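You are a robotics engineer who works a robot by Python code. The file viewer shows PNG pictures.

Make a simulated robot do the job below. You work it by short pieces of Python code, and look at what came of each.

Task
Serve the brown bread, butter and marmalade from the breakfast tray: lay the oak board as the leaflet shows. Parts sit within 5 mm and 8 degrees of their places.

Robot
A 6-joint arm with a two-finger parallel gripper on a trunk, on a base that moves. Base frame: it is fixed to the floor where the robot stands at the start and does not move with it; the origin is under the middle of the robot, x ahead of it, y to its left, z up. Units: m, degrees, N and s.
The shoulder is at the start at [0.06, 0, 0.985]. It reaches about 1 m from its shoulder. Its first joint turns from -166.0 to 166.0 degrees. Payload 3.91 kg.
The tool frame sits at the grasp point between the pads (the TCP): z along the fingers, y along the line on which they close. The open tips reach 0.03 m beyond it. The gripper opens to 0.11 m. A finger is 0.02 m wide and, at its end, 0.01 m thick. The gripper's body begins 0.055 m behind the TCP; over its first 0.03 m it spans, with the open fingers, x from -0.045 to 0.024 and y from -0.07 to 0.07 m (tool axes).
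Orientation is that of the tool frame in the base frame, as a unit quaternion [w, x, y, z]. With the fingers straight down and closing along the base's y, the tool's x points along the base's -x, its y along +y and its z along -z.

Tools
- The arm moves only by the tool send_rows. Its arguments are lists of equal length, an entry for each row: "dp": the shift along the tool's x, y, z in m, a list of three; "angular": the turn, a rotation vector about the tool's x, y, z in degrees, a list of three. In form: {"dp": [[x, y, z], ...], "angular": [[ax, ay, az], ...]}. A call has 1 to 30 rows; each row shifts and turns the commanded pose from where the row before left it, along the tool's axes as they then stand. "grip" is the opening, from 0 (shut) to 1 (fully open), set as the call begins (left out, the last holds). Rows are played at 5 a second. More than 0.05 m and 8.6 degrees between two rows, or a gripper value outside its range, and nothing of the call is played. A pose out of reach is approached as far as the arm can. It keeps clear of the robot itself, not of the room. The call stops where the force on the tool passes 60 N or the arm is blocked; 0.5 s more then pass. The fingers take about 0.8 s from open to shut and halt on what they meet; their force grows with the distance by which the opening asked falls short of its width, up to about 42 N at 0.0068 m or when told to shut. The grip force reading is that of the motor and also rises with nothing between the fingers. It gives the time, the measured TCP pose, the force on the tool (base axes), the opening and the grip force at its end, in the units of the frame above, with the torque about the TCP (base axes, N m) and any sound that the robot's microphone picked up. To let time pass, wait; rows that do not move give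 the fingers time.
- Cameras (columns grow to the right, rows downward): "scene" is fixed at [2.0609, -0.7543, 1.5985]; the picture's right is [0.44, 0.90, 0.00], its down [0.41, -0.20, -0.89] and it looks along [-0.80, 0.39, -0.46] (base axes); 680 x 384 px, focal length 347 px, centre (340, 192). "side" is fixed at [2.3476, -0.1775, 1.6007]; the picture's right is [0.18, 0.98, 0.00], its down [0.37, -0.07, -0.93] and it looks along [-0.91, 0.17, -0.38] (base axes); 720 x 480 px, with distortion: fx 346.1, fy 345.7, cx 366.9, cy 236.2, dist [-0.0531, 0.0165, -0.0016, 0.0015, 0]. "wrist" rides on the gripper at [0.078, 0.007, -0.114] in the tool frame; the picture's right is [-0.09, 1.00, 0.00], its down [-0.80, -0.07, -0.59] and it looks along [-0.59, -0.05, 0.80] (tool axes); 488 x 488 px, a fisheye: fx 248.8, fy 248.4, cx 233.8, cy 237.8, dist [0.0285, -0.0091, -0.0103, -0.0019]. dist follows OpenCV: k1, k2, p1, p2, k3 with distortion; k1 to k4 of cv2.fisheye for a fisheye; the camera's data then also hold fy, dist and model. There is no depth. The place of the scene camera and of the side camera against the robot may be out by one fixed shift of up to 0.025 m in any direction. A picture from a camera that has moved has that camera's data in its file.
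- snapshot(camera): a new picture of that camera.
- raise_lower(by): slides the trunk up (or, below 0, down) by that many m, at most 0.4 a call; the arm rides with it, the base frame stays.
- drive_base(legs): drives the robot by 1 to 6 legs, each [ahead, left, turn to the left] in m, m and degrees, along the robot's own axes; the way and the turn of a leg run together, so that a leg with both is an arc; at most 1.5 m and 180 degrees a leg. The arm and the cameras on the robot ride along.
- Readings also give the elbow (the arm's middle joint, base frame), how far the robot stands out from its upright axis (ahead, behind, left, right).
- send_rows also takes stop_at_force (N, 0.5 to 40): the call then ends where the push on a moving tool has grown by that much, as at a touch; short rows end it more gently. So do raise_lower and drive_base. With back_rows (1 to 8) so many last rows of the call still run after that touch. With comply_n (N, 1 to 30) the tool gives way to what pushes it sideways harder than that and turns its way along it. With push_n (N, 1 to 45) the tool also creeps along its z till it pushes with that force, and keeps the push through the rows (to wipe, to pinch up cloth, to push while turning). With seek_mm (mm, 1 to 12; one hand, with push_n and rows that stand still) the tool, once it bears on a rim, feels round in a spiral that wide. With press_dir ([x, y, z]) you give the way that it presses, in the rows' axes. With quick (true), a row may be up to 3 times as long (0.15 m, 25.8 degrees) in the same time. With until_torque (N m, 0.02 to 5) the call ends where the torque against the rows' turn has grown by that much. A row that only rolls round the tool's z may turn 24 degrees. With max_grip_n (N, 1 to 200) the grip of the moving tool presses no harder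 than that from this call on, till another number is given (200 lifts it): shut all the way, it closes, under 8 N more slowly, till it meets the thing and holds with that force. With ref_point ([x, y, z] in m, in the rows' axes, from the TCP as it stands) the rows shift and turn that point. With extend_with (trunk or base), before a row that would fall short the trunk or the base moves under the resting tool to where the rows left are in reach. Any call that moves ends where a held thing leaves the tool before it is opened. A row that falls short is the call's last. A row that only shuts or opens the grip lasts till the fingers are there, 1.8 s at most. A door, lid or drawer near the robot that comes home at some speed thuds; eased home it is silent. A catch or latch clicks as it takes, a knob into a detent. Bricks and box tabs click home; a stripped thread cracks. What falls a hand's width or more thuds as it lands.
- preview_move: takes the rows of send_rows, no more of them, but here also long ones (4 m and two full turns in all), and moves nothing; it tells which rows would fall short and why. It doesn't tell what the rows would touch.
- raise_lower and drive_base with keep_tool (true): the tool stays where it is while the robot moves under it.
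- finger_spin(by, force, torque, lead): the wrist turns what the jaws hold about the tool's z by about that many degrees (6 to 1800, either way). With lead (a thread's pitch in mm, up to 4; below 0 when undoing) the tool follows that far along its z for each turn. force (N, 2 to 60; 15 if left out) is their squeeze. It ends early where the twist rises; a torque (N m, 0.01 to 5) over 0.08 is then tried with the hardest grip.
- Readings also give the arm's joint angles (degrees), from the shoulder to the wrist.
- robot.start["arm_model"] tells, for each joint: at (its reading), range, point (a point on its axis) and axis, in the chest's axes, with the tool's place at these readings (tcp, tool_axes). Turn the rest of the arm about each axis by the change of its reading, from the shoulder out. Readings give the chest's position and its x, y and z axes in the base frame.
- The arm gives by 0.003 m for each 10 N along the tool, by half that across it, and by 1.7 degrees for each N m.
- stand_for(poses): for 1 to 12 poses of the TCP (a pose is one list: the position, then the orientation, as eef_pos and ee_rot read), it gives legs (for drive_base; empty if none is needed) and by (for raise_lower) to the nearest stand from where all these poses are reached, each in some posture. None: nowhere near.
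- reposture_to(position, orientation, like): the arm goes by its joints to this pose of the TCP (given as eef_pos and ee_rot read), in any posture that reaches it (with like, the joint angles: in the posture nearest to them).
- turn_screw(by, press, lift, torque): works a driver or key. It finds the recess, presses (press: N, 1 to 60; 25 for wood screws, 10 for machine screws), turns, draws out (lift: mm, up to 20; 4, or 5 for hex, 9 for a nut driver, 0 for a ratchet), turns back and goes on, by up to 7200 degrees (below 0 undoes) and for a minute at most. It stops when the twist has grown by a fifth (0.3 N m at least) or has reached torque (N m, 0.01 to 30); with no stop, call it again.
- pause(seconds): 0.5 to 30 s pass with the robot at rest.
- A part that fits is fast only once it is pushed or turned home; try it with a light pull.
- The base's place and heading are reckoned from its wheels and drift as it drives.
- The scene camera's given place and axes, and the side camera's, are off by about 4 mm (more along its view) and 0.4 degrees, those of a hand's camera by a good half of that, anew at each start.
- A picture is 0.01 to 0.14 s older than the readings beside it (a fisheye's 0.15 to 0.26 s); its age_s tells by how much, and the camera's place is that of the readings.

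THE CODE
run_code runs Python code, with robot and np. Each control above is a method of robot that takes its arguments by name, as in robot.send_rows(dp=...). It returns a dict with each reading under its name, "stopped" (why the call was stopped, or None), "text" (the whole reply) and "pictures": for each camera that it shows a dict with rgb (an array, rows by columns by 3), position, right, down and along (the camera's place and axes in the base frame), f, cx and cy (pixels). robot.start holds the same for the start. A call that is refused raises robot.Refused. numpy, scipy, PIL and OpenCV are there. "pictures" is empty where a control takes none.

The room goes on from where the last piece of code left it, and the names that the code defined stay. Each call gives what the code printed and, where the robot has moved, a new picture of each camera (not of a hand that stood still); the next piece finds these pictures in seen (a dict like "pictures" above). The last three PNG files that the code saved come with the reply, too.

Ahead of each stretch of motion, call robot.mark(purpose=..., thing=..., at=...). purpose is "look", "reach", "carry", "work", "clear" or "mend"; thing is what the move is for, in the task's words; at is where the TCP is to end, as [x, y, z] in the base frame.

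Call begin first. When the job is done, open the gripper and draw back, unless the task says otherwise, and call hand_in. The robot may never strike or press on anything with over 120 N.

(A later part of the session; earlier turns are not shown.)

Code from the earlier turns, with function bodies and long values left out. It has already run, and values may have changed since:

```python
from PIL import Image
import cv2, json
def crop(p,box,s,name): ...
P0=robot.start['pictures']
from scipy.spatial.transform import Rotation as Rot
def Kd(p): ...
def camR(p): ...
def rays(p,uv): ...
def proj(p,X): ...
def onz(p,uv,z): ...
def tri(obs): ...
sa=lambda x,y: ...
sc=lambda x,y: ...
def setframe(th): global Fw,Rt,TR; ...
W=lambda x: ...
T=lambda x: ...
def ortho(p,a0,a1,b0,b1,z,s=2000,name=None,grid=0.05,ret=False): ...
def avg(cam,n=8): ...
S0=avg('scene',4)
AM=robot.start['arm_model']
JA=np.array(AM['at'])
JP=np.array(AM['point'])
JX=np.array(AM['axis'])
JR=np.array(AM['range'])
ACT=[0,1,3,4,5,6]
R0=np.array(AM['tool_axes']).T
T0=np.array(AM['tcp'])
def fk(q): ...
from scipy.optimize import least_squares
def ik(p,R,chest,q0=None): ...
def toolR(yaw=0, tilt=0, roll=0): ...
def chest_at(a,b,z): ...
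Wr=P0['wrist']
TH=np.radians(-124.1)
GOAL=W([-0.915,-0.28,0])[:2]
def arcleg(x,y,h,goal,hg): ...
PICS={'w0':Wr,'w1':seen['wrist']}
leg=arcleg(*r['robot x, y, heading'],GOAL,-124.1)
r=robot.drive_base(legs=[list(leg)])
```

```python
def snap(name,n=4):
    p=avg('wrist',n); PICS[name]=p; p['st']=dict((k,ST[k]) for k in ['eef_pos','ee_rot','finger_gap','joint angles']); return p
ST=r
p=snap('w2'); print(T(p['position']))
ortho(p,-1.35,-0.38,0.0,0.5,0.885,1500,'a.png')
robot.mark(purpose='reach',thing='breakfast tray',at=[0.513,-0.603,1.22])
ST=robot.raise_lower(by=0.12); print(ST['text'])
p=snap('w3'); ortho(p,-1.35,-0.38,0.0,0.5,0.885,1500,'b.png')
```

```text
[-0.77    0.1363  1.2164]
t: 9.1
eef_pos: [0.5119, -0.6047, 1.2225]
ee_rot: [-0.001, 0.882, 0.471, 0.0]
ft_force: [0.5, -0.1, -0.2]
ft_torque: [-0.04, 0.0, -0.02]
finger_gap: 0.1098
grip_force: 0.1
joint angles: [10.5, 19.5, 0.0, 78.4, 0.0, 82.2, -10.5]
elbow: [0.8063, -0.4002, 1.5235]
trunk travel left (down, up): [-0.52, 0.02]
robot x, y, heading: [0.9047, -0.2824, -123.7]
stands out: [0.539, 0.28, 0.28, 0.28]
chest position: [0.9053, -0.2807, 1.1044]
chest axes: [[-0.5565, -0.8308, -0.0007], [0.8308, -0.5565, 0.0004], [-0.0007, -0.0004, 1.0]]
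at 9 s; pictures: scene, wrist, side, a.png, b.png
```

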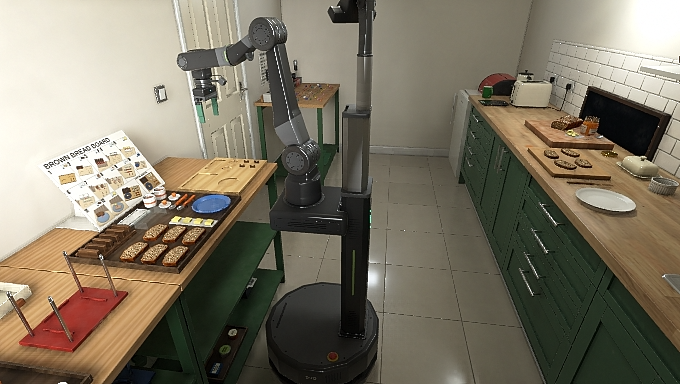

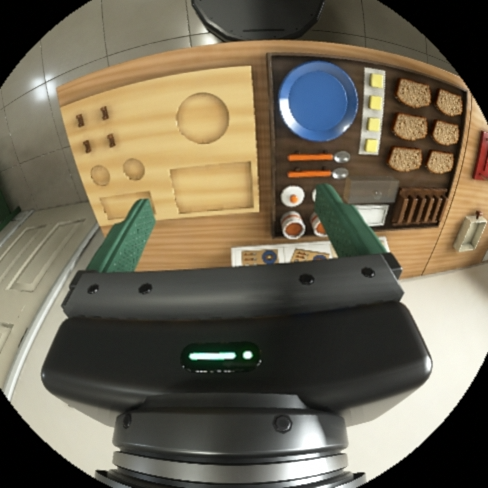

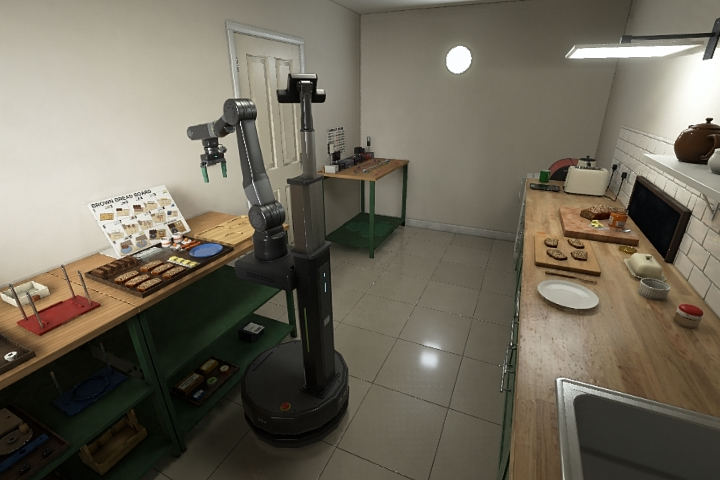

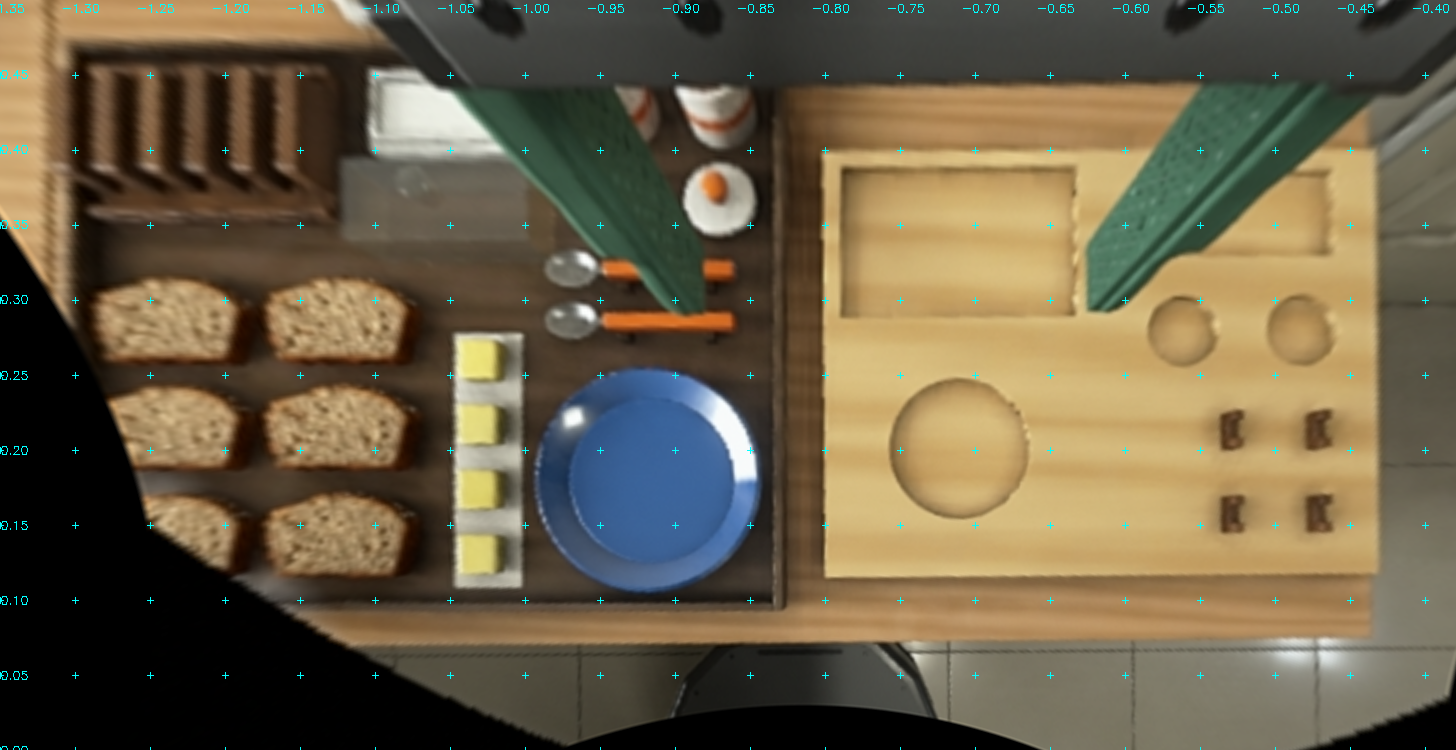

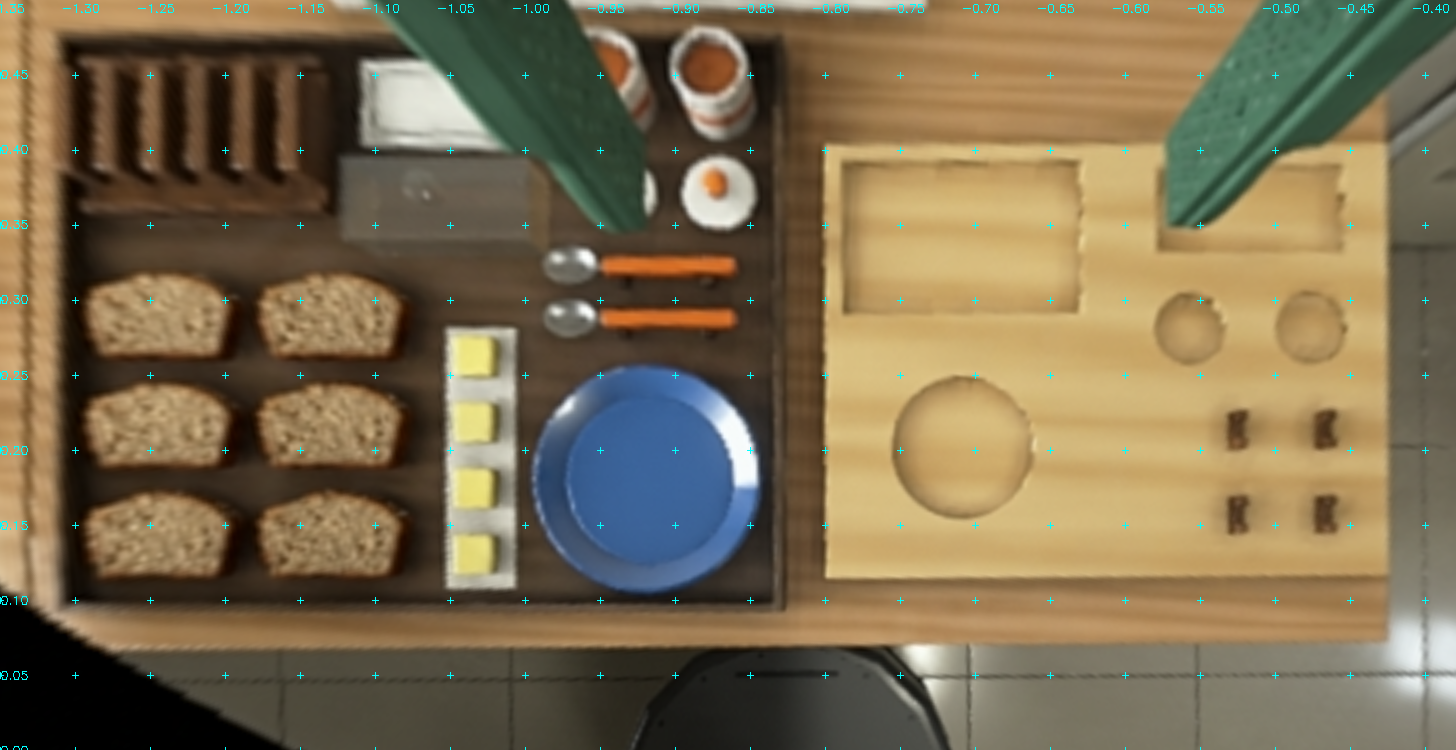

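```python
from scipy.spatial.transform import Slerp
def cur(st=None):
    st=st or ST
    q=st['ee_rot']; return T(st['eef_pos']), TR.T@Rot.from_quat([q[1],q[2],q[3],q[0]]).as_matrix()
def chest(): return np.array(ST['chest position']),np.array(ST['chest axes'])
def plan(wps,v=0.046,w=8.0,rad=0.04,vend=0.012,acc=0.018,start=None):
    """wps: list of (pos,R or None[,corner radius]); returns poses, one per row"""
    p0,Rr=start or cur()
    P=[np.array(p0)]+[np.array(x[0],float) for x in wps]; Rs=[Rr]+[x[1] for x in wps]; rads=[0]+[(x[2] if len(x)>2 else rad) for x in wps]
    if Rs[-1] is None: Rs[-1]=[x for x in Rs if x is not None][-1]
    L=np.r_[0,np.cumsum([max(np.linalg.norm(P[i+1]-P[i]),1e-5) for i in range(len(P)-1)])]
    s=np.linspace(0,L[-1],1500); P=np.array(P)
    X=np.c_[tuple(np.interp(s,L,P[:,k]) for k in range(3))]
    for i in range(1,len(P)-1):
        d=min(rads[i],(L[i]-L[i-1])*(0.5 if i>1 else 0.9),(L[i+1]-L[i])*(0.5 if i<len(P)-2 else 0.9))
        if d<1e-4: continue
        m=np.abs(s-L[i])<d; t=((s[m]-L[i]+d)/(2*d))[:,None]
        A=P[i]+(P[i-1]-P[i])*d/(L[i]-L[i-1]); B=P[i]+(P[i+1]-P[i])*d/(L[i+1]-L[i])
        X[m]=(1-t)**2*A+2*t*(1-t)*P[i]+t*t*B
    ks=[i for i in range(len(Rs)) if Rs[i] is not None]
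    RR=Slerp(L[ks],Rot.from_matrix([Rs[i] for i in ks]))(np.clip(s,0,L[-1]))
    dl=np.linalg.norm(np.diff(X,axis=0),axis=1); da=np.degrees((RR[:-1].inv()*RR[1:]).magnitude())
    dm=np.maximum(dl,da*v/w)+1e-9; M=np.r_[0,np.cumsum(dm)]; mid=(M[1:]+M[:-1])/2
    sp=np.minimum(v,np.minimum(np.sqrt((0.012)**2+2*acc*mid),np.sqrt((vend*.6)**2+2*acc*.6*(M[-1]-mid))))
    tt=np.r_[0,np.cumsum(dm/sp)]; n=max(1,int(np.ceil(tt[-1])))
    si=np.interp(np.linspace(0,tt[-1],n+1),tt,s)
    Xs=np.c_[tuple(np.interp(si,s,X[:,k]) for k in range(3))]; Ri=Slerp(s,RR)(np.clip(si,0,s[-1])).as_matrix()
    return Xs,Ri
def torows(Xs,Ri):
    dp=[(Ri[i].T@(Xs[i+1]-Xs[i])).tolist() for i in range(len(Xs)-1)]
    an=[Rot.from_matrix(Ri[i].T@Ri[i+1]).as_rotvec(degrees=True).tolist() for i in range(len(Xs)-1)]
    return dp,an
def check(Xs,Ri,q=None,show=True):
    q=np.array(ST['joint angles']) if q is None else q; Q=[];E=[]
    for x,R in zip(Xs,Ri):
        q,e=ik(W(x),TR@R,chest(),q); Q.append(q);E.append(e)
    Q=np.array(Q)
    if show: print('rows',len(Xs)-1,'max err %.1f'%max(E),'max step',np.abs(np.diff(Q,axis=0)).max(0).round(0)[ACT],'min',Q.min(0).round(0)[ACT],'max',Q.max(0).round(0)[ACT],'end',Q[-1].round(0)[ACT])
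    return Q,max(E)
LOG=[]
def rep(tgt=None):
    p,R=cur(); s='t %.1f pos %s'%(ST['t'],p)
    if tgt is not None: s+=' err mm %s deg %s'%(((p-tgt[0])*1000).round(1),Rot.from_matrix(R@tgt[1].T).as_rotvec(degrees=True).round(2))
    print(s,'F',T(ST['ft_force']).round(1),'gap',ST['finger_gap'],'gf',ST['grip_force'],'stopped',ST['stopped'],'q',ST['joint angles'])
    known=('t:','eef_pos','ee_rot','ft_','finger_gap','grip_force','joint','elbow','trunk','robot x','stands','chest')
    for l in ST['text'].split('\n'):
        if not l.startswith(known): print('   >',l)
def go(wps,gap=None,hold=0,dry=False,kw={},**k):
    global ST
    Xs,Ri=plan(wps,**k); Q,e=check(Xs,Ri,show=dry)
    if dry: return Xs,Ri,Q
    assert e<3,('unreachable',e)
    dp,an=torows(Xs,Ri); dp+=[[0,0,0]]*hold; an+=[[0,0,0]]*hold
    for i in range(0,len(dp),30):
        a=dict(kw)
        if gap is not None: a['grip']=float(np.clip(gap/0.11,0,1))
        ST=robot.send_rows(dp=dp[i:i+30],angular=an[i:i+30],**a); LOG.append(ST['text'])
        if ST['stopped']: break
    rep((Xs[-1],Ri[-1])); return ST
def mark(purpose,thing,at): robot.mark(purpose=purpose,thing=thing,at=[float(x) for x in W(at)])
print(chest()[1], cur())
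q=np.array(ST['joint angles']); a,b,_=fk(q); print(chest()[0]+chest()[1]@a, ST['eef_pos'])
LC=np.array([-0.95,0.595,0.977]); LN=np.array([0,-0.857,0.514])
Rl=toolR(0,45)
cam=LC+[0.085,0,0]+0.225*LN; tcp1=cam-Rl@np.array([0.078,0.007,-0.114]); print(tcp1, LN@(tcp1+Rl[:,2]*.03-LC))
go([(tcp1,Rl)],dry=True);
```

```text
[[-0.5565 -0.8308 -0.0007]
 [ 0.8308 -0.5565  0.0004]
 [-0.0007 -0.0004  1.    ]] (array([-0.7629,  0.2137,  1.2225]), array([[ 0.0053, -1.    ,  0.0018],
       [-1.    , -0.0053, -0.0009],
       [ 0.0009, -0.0018, -1.    ]]))
[0.7553 0.2034 1.2227] [0.5119, -0.6047, 1.2225]
[-0.858   0.5379  1.0672] 0.06617734100716212
rows 11 max err 0.0 max step [1. 4. 3. 2. 7. 2.] min [-118.   28.   45.   -9.   29.   -3.] max [-109.   61.   66.    0.   85.   12.] end [-118.   61.   45.   -9.   29.   12.]
at 9 s; pictures: none, as the robot has not moved
```

```python
def chest(): return np.array(ST['chest position']),np.array(ST['chest axes']).T
q=np.array(ST['joint angles']); a,b,_=fk(q); print(chest()[0]+chest()[1]@a, ST['eef_pos'])
tcp1=tcp1+0.012*LN
go([(tcp1,Rl)],dry=True)
mark('look','leaflet',tcp1)
go([(tcp1,Rl)])
p=snap('w4',6)
def leaf(p,name,u0=-0.23,u1=0.23,v0=-0.17,v1=0.17,s=3000):
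    up=np.cross(LN,[1,0,0]); up*=np.sign(up[2])
    U,V=np.meshgrid(np.arange(u0,u1,1/s),np.arange(v1,v0,-1/s))
    X=LC+U[...,None]*np.array([1,0,0])+V[...,None]*up
    uv=proj(p,W(X)).astype(np.float32)
    im=cv2.remap(p['rgb'],uv[...,0],uv[...,1],cv2.INTER_LANCZOS4); Image.fromarray(im).save(name); return im
leaf(p,'a.png');
```

```text
[ 0.5146 -0.6036  1.2226] [0.5119, -0.6047, 1.2225]
rows 11 max err 0.0 max step [2. 4. 2. 1. 8. 2.] min [ -1.  20.  67.  -3.  18. -11.] max [11. 50. 78.  2. 82.  4.] end [-1. 50. 67. -3. 18.  4.]
t 12.4 pos [-0.8573  0.5258  1.0748] err mm [ 0.7 -1.9  1.4] deg [-0.18  0.12  0.16] F [-0.1 -0.6 -0.4] gap 0.1098 gf 0.1 stopped None q [-1.2, 49.1, 0.0, 67.4, -2.8, 18.6, 3.7]
at 12 s; pictures: scene, wrist, side, a.png
```

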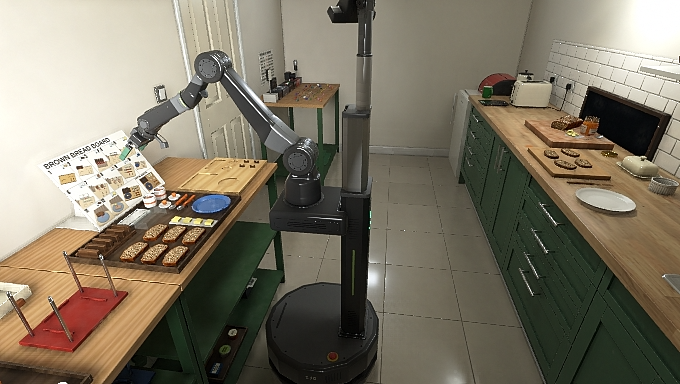

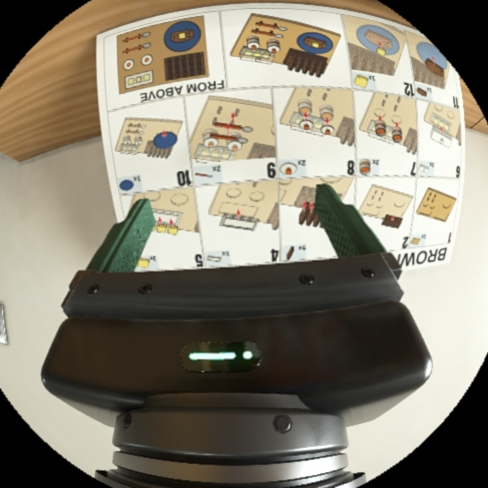

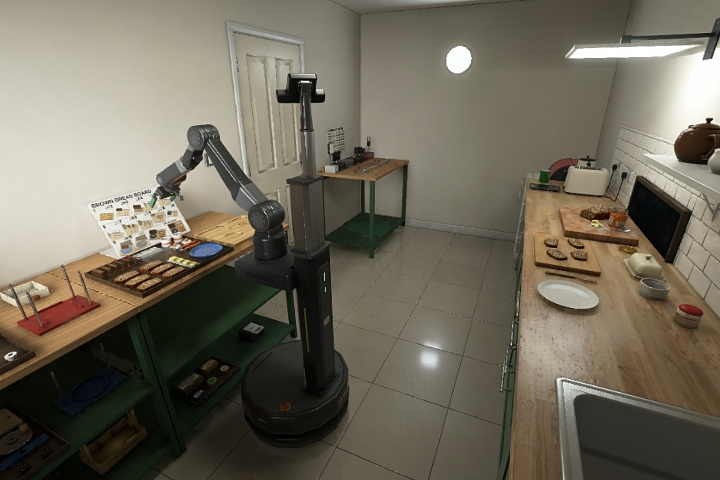

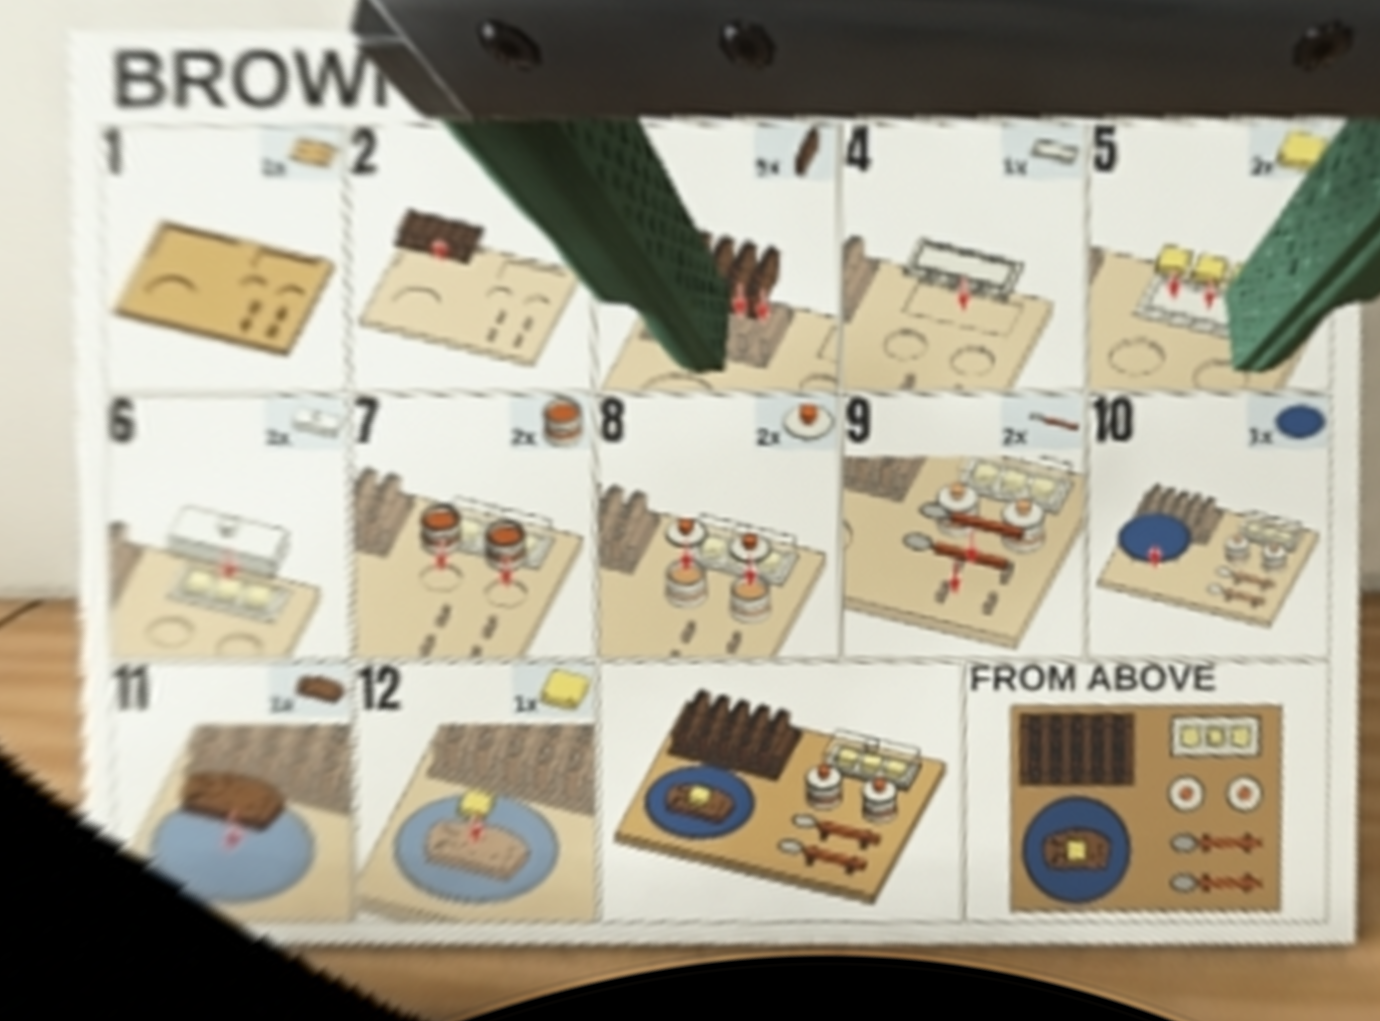

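```python
p=snap('w4',12)
leaf(p,'a.png',0.095,0.205,-0.14,-0.055,12000);
leaf(p,'b.png',-0.035,0.095,-0.14,-0.05,10000);
leaf(p,'c.png',-0.20,-0.025,-0.14,-0.05,8000);
```

```text
at 12 s; pictures: a.png, b.png, c.png
```

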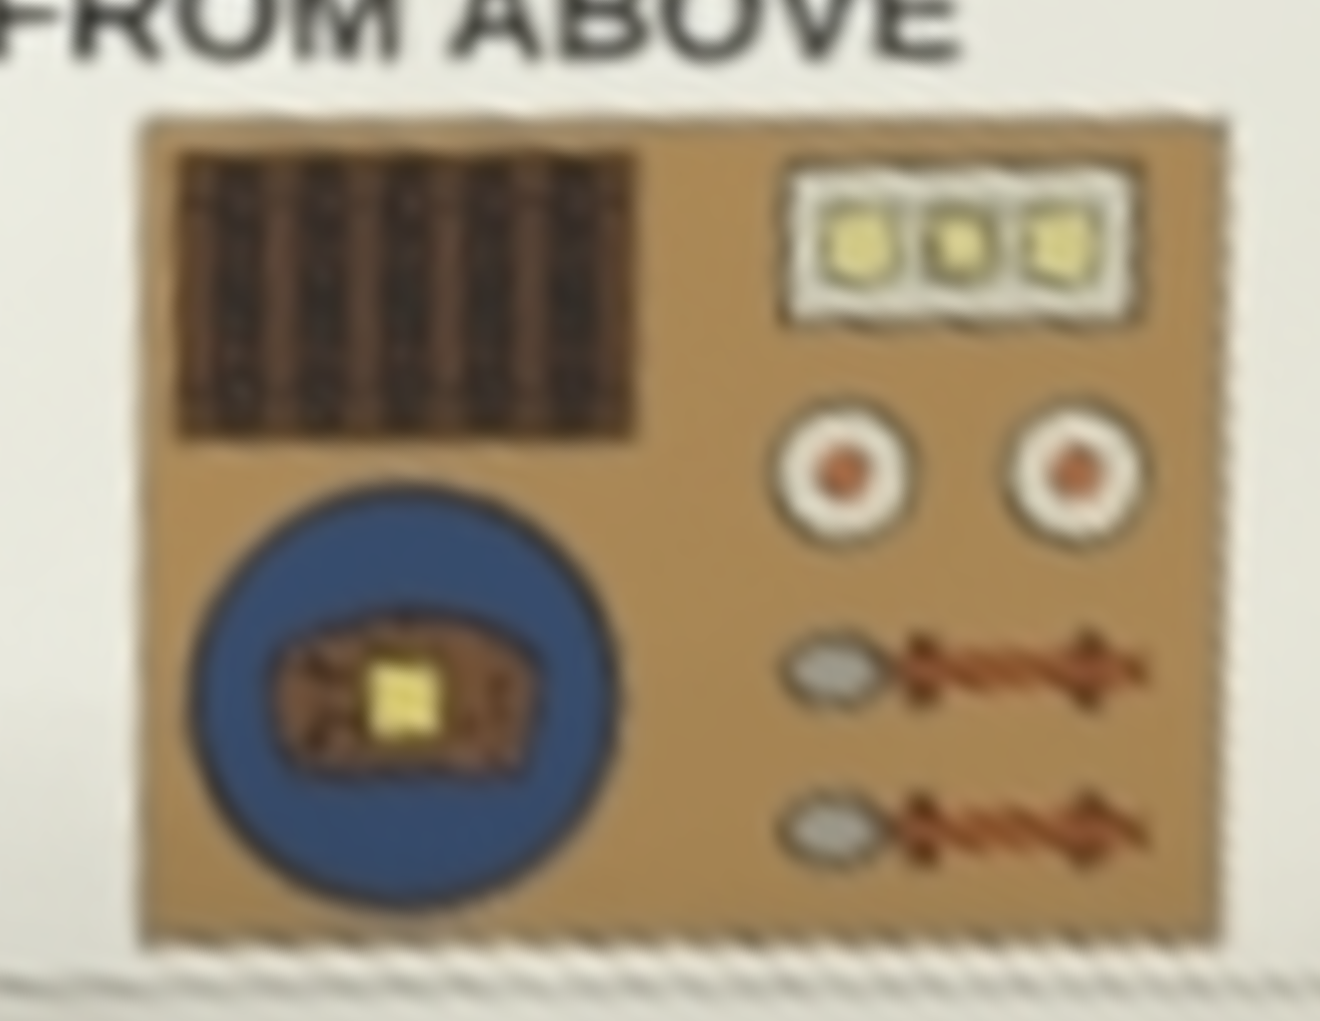

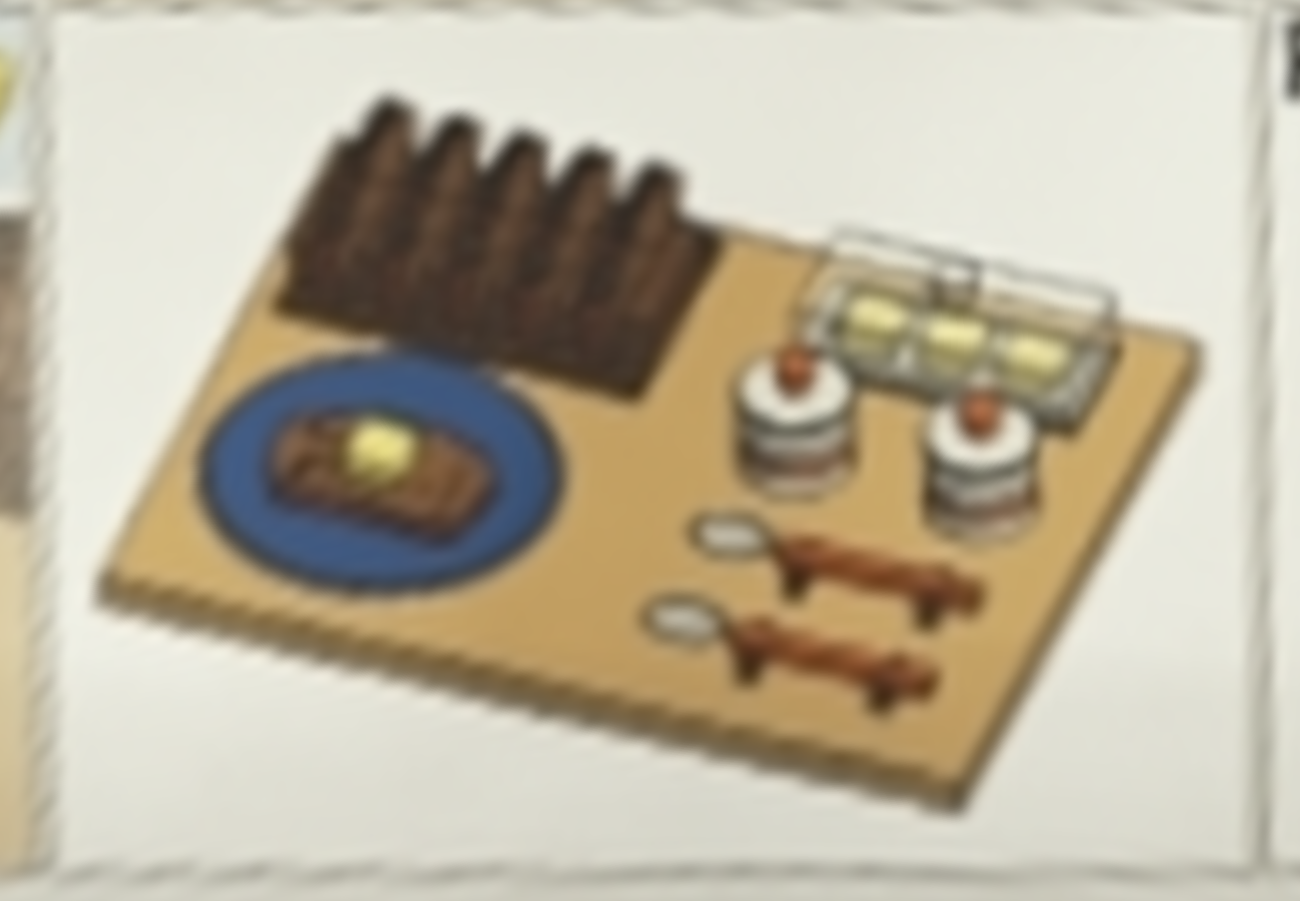

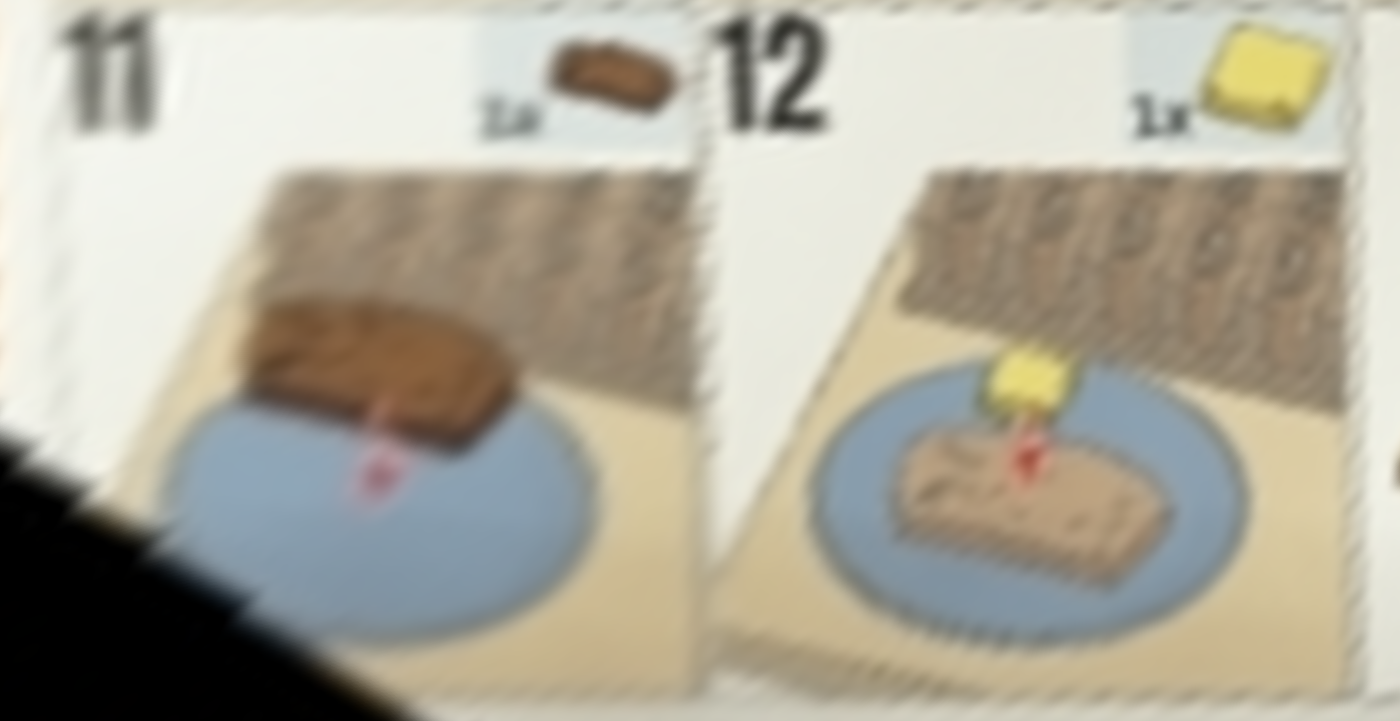

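```python
leaf(p,'a.png',-0.035,0.135,0.038,0.132,8000);
leaf(p,'b.png',-0.20,-0.025,-0.052,0.04,8000);
leaf(p,'c.png',-0.035,0.135,-0.052,0.04,8000);
```

```text
at 12 s; pictures: a.png, b.png, c.png
```

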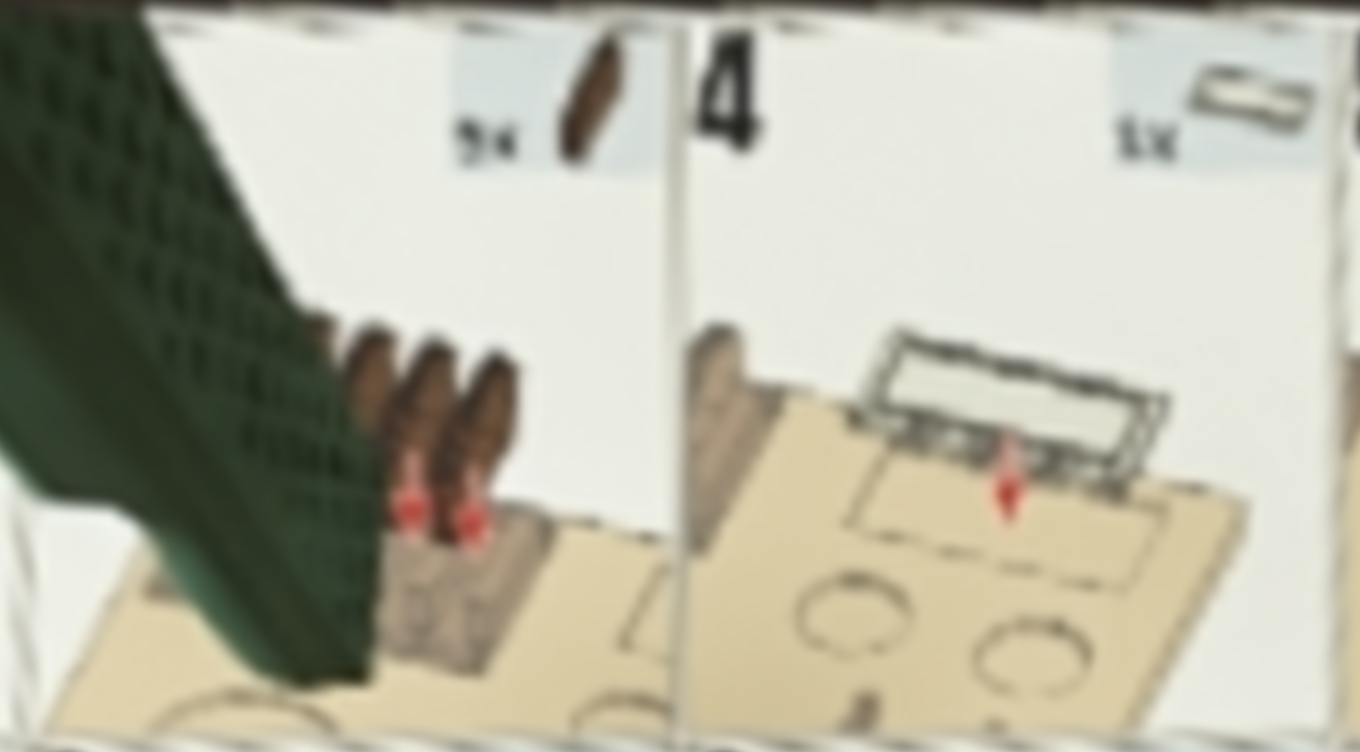

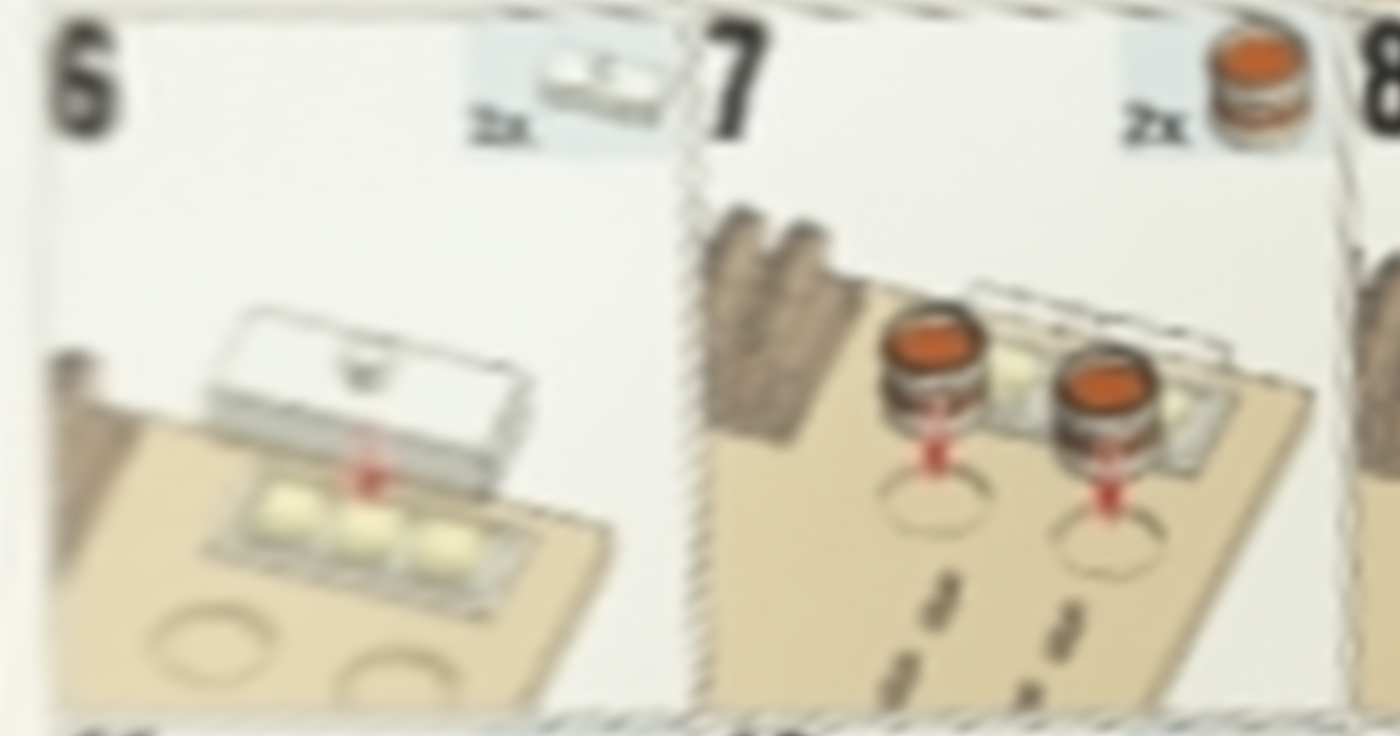

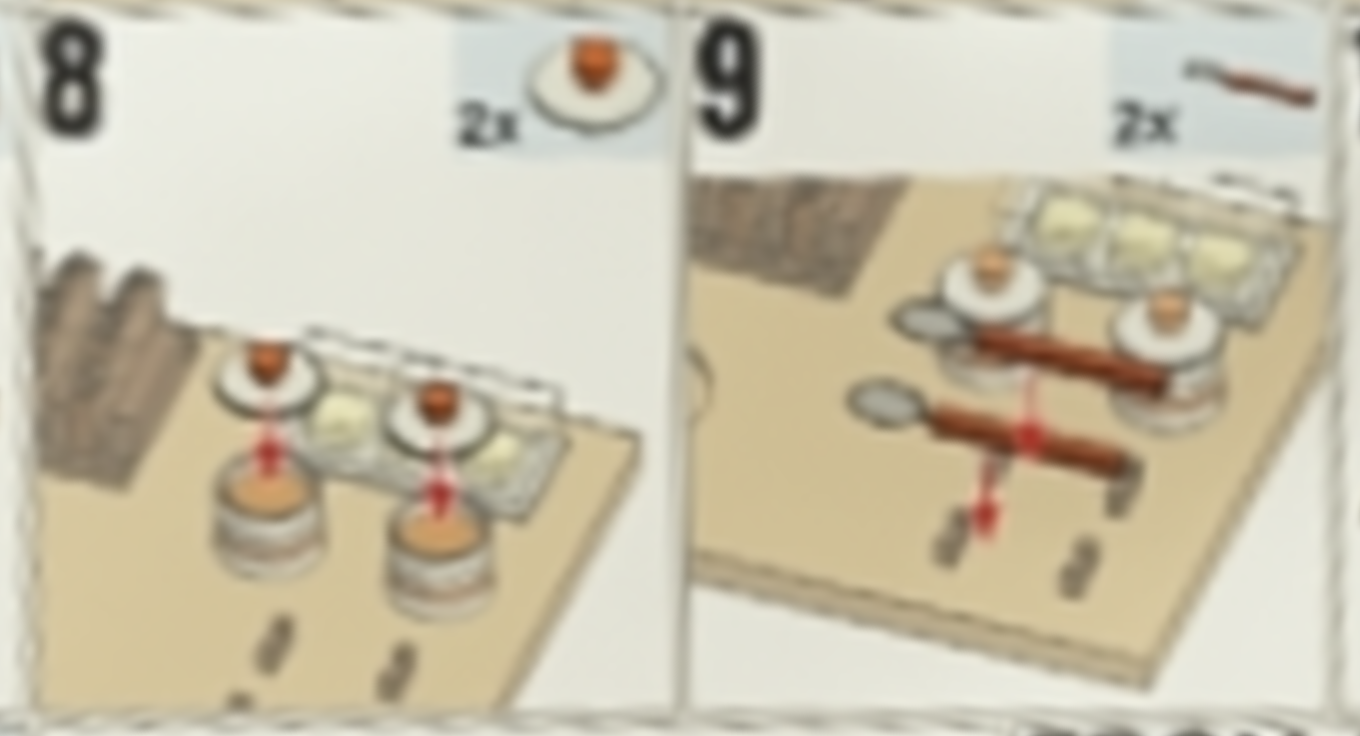

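```python
tg=np.array([-1.225,0.405,0.995])
mark('reach','bread rack',[-1.225,0.42,0.89])
go([(tg,toolR())])
p=snap('w5')
ortho(p,-1.36,-0.95,0.22,0.53,0.885,3200,'a.png',grid=0.02)
crop(p,(120,100,360,280),5.5,'b.png')
```

```text
t 15.6 pos [-1.2273  0.4076  0.9949] err mm [-2.3  2.6 -0.1] deg [ 0.51 -0.01 -0.11] F [-0.3 -0.2  0.4] gap 0.1098 gf 0.0 stopped None q [-32.3, 62.7, 0.0, 42.9, -0.3, 73.9, 32.7]
at 16 s; pictures: scene, wrist, side, a.png, b.png
```

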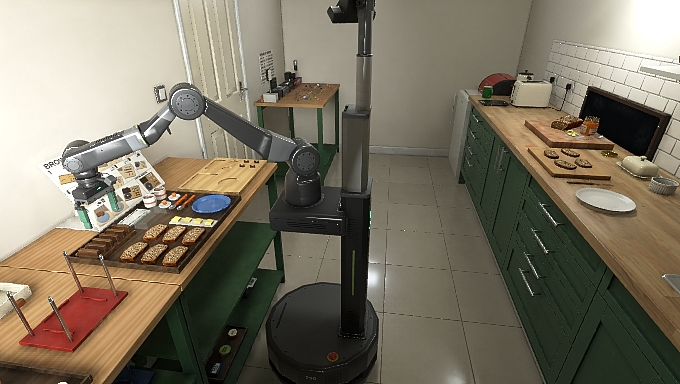

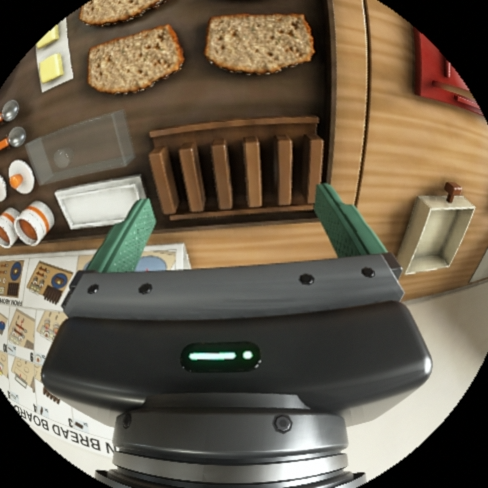

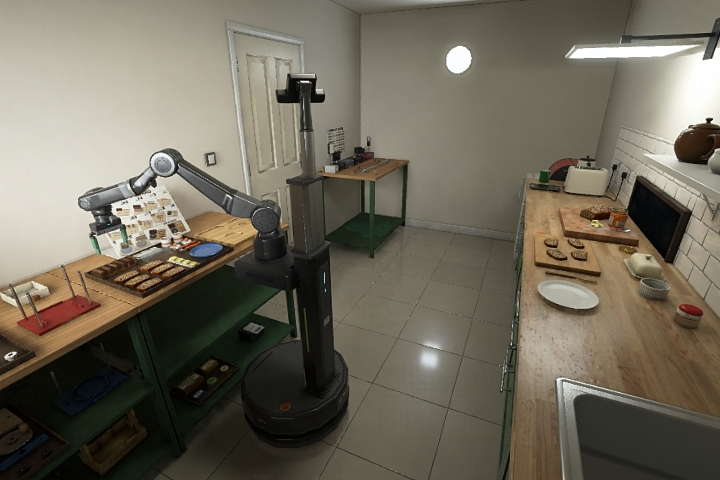

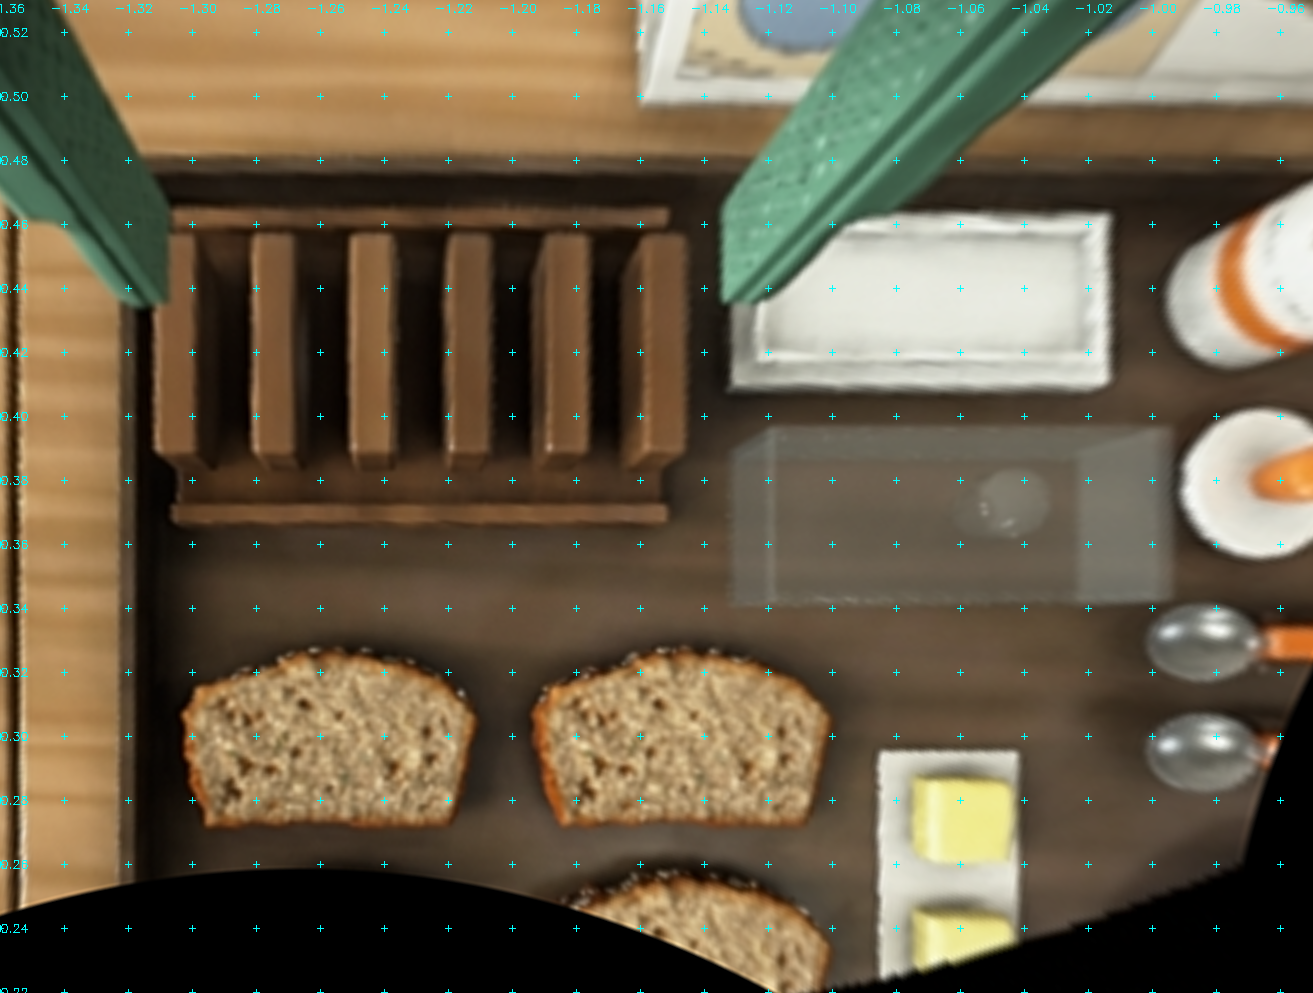

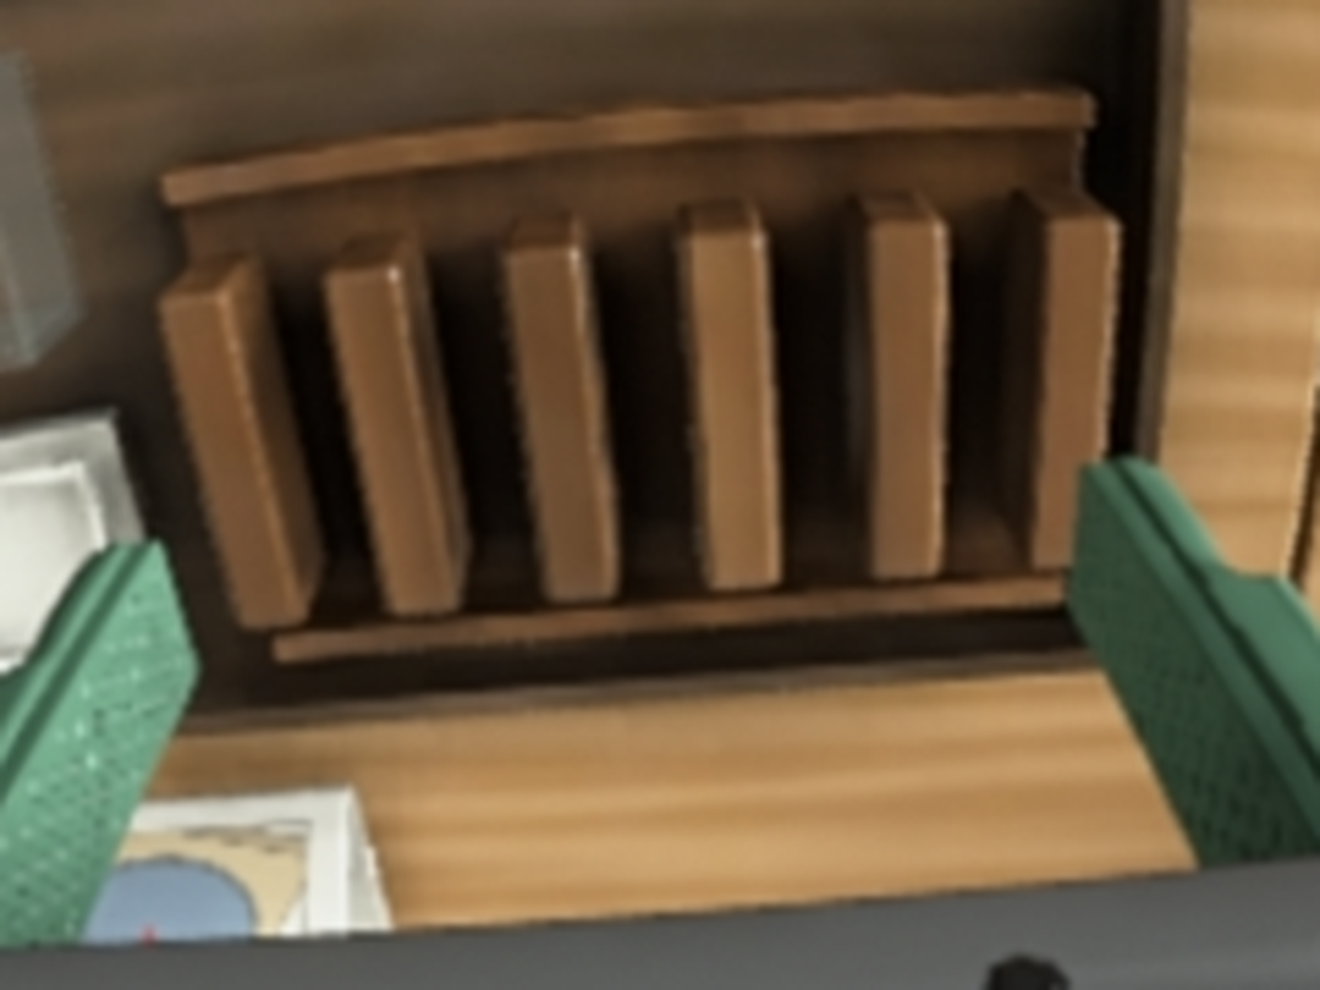

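```python
def o2px(name,xy,a0,b1,s,z): return proj(PICS[name],W([a0+xy[0]/s,b1-xy[1]/s,z]))
f2=lambda xy:(PICS['w2'],o2px('w2',xy,-1.35,0.5,1500,.885)); f3=lambda xy:(PICS['w3'],o2px('w3',xy,-1.35,0.5,1500,.885)); f5=lambda xy:(PICS['w5'],o2px('w5',xy,-1.36,0.53,3200,.885))
for n,o in [('strip fr',[f2((523,333)),f3((516,328)),f5((1018,751))]),('strip fl',[f2((454,333)),f3((446,329)),f5((879,751))]),('pat',[f2((481,359)),f3((473,356)),f5((971,820))]),
 ('bowl',[f2((571,320)),f3((568,317)),f5((1203,779))]),('slice',[f2((396,361)),f3((394,357)),f5((808,824))]),('rail',[f3((325,211)),f5((668,521))]),('dish',[f2((370,156)),f3((361,149)),f5((728,391))]),
 ('div6',[f2((294,166)),f3((294,169)),f5((686,453))]),('lidknob',[f2((412,182)),f3((420,188)),f5((1012,503))]),('board br',[f2((1377,149)),f3((1388,143))]),('board fr',[f2((1378,573)),f3((1389,576))])]:
    X,e=tri(o); print(n,T(X),e)
print(PICS['w5']['position'],T(PICS['w5']['position']))
for n in ['w2','w3','w4','w5']:
    p=PICS[n]; x,R=cur(p['st']); print(n,R.T@(T(p['position'])-x), (R.T@TR.T@camR(p)).round(4).tolist())
crop(PICS['w5'],(60,170,190,290),8,'a.png'); crop(PICS['w5'],(290,160,420,280),8,'b.png')
```

```text
strip fr [-1.0198  0.2903  0.8584] [array([-0.1,  0.5]), array([-0.1,  0.2]), array([ 0.2, -1.1])]
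strip fl [-1.0688  0.2899  0.859 ] [array([-0.2,  0.4]), array([-0.1,  0.4]), array([ 0.3, -1.5])]
pat [-1.0437  0.2681  0.8677] [array([0.2, 0.5]), array([-0.5,  0.2]), array([ 0.3, -1.4])]
bowl [-0.9744  0.2886  0.878 ] [array([ 0.6, -0.7]), array([ 0.1, -1.1]), array([-0.4,  3. ])]
slice [-1.0993  0.2667  0.8693] [array([-0.8,  0.7]), array([0.3, 0.2]), array([ 0.3, -1.9])]
rail [-1.146   0.3686  0.8693] [array([-0.2,  0.6]), array([ 0.2, -1.4])]
dish [-1.1242  0.4132  0.8649] [array([0. , 0.5]), array([-0.2,  0.3]), array([ 0.2, -1.6])]
div6 [-1.1484  0.3855  0.8906] [array([0.2, 0.2]), array([-0.4,  0.5]), array([ 0.3, -1.5])]
lidknob [-1.0593  0.3672  0.9019] [array([-0.3,  0.5]), array([0.1, 0.6]), array([ 0.1, -2.2])]
board br [-0.4059  0.4202  0.8598] [array([-0.2, -0.2]), array([0.2, 0.2])]
board fr [-0.402   0.1156  0.8563] [array([-0.1, -0.4]), array([0.1, 0.4])]
[ 0.8376 -0.9634  1.1092] [-1.2337  0.3282  1.1092]
w2 [ 0.0756  0.0074 -0.1133] [[-0.0877, -0.8012, -0.592], [0.9961, -0.0731, -0.0487], [-0.0042, -0.594, 0.8045]]
w3 [ 0.0779  0.0062 -0.1135] [[-0.0887, -0.8005, -0.5927], [0.996, -0.0741, -0.0489], [-0.0048, -0.5947, 0.8039]]
w4 [ 0.0784  0.0085 -0.1134] [[-0.0896, -0.8008, -0.5922], [0.996, -0.0721, -0.0531], [-0.0002, -0.5946, 0.804]]
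w5 [ 0.0784  0.0062 -0.115 ] [[-0.0875, -0.8021, -0.5908], [0.9962, -0.0699, -0.0526], [0.001, -0.5931, 0.8051]]
at 16 s; pictures: a.png, b.png
```

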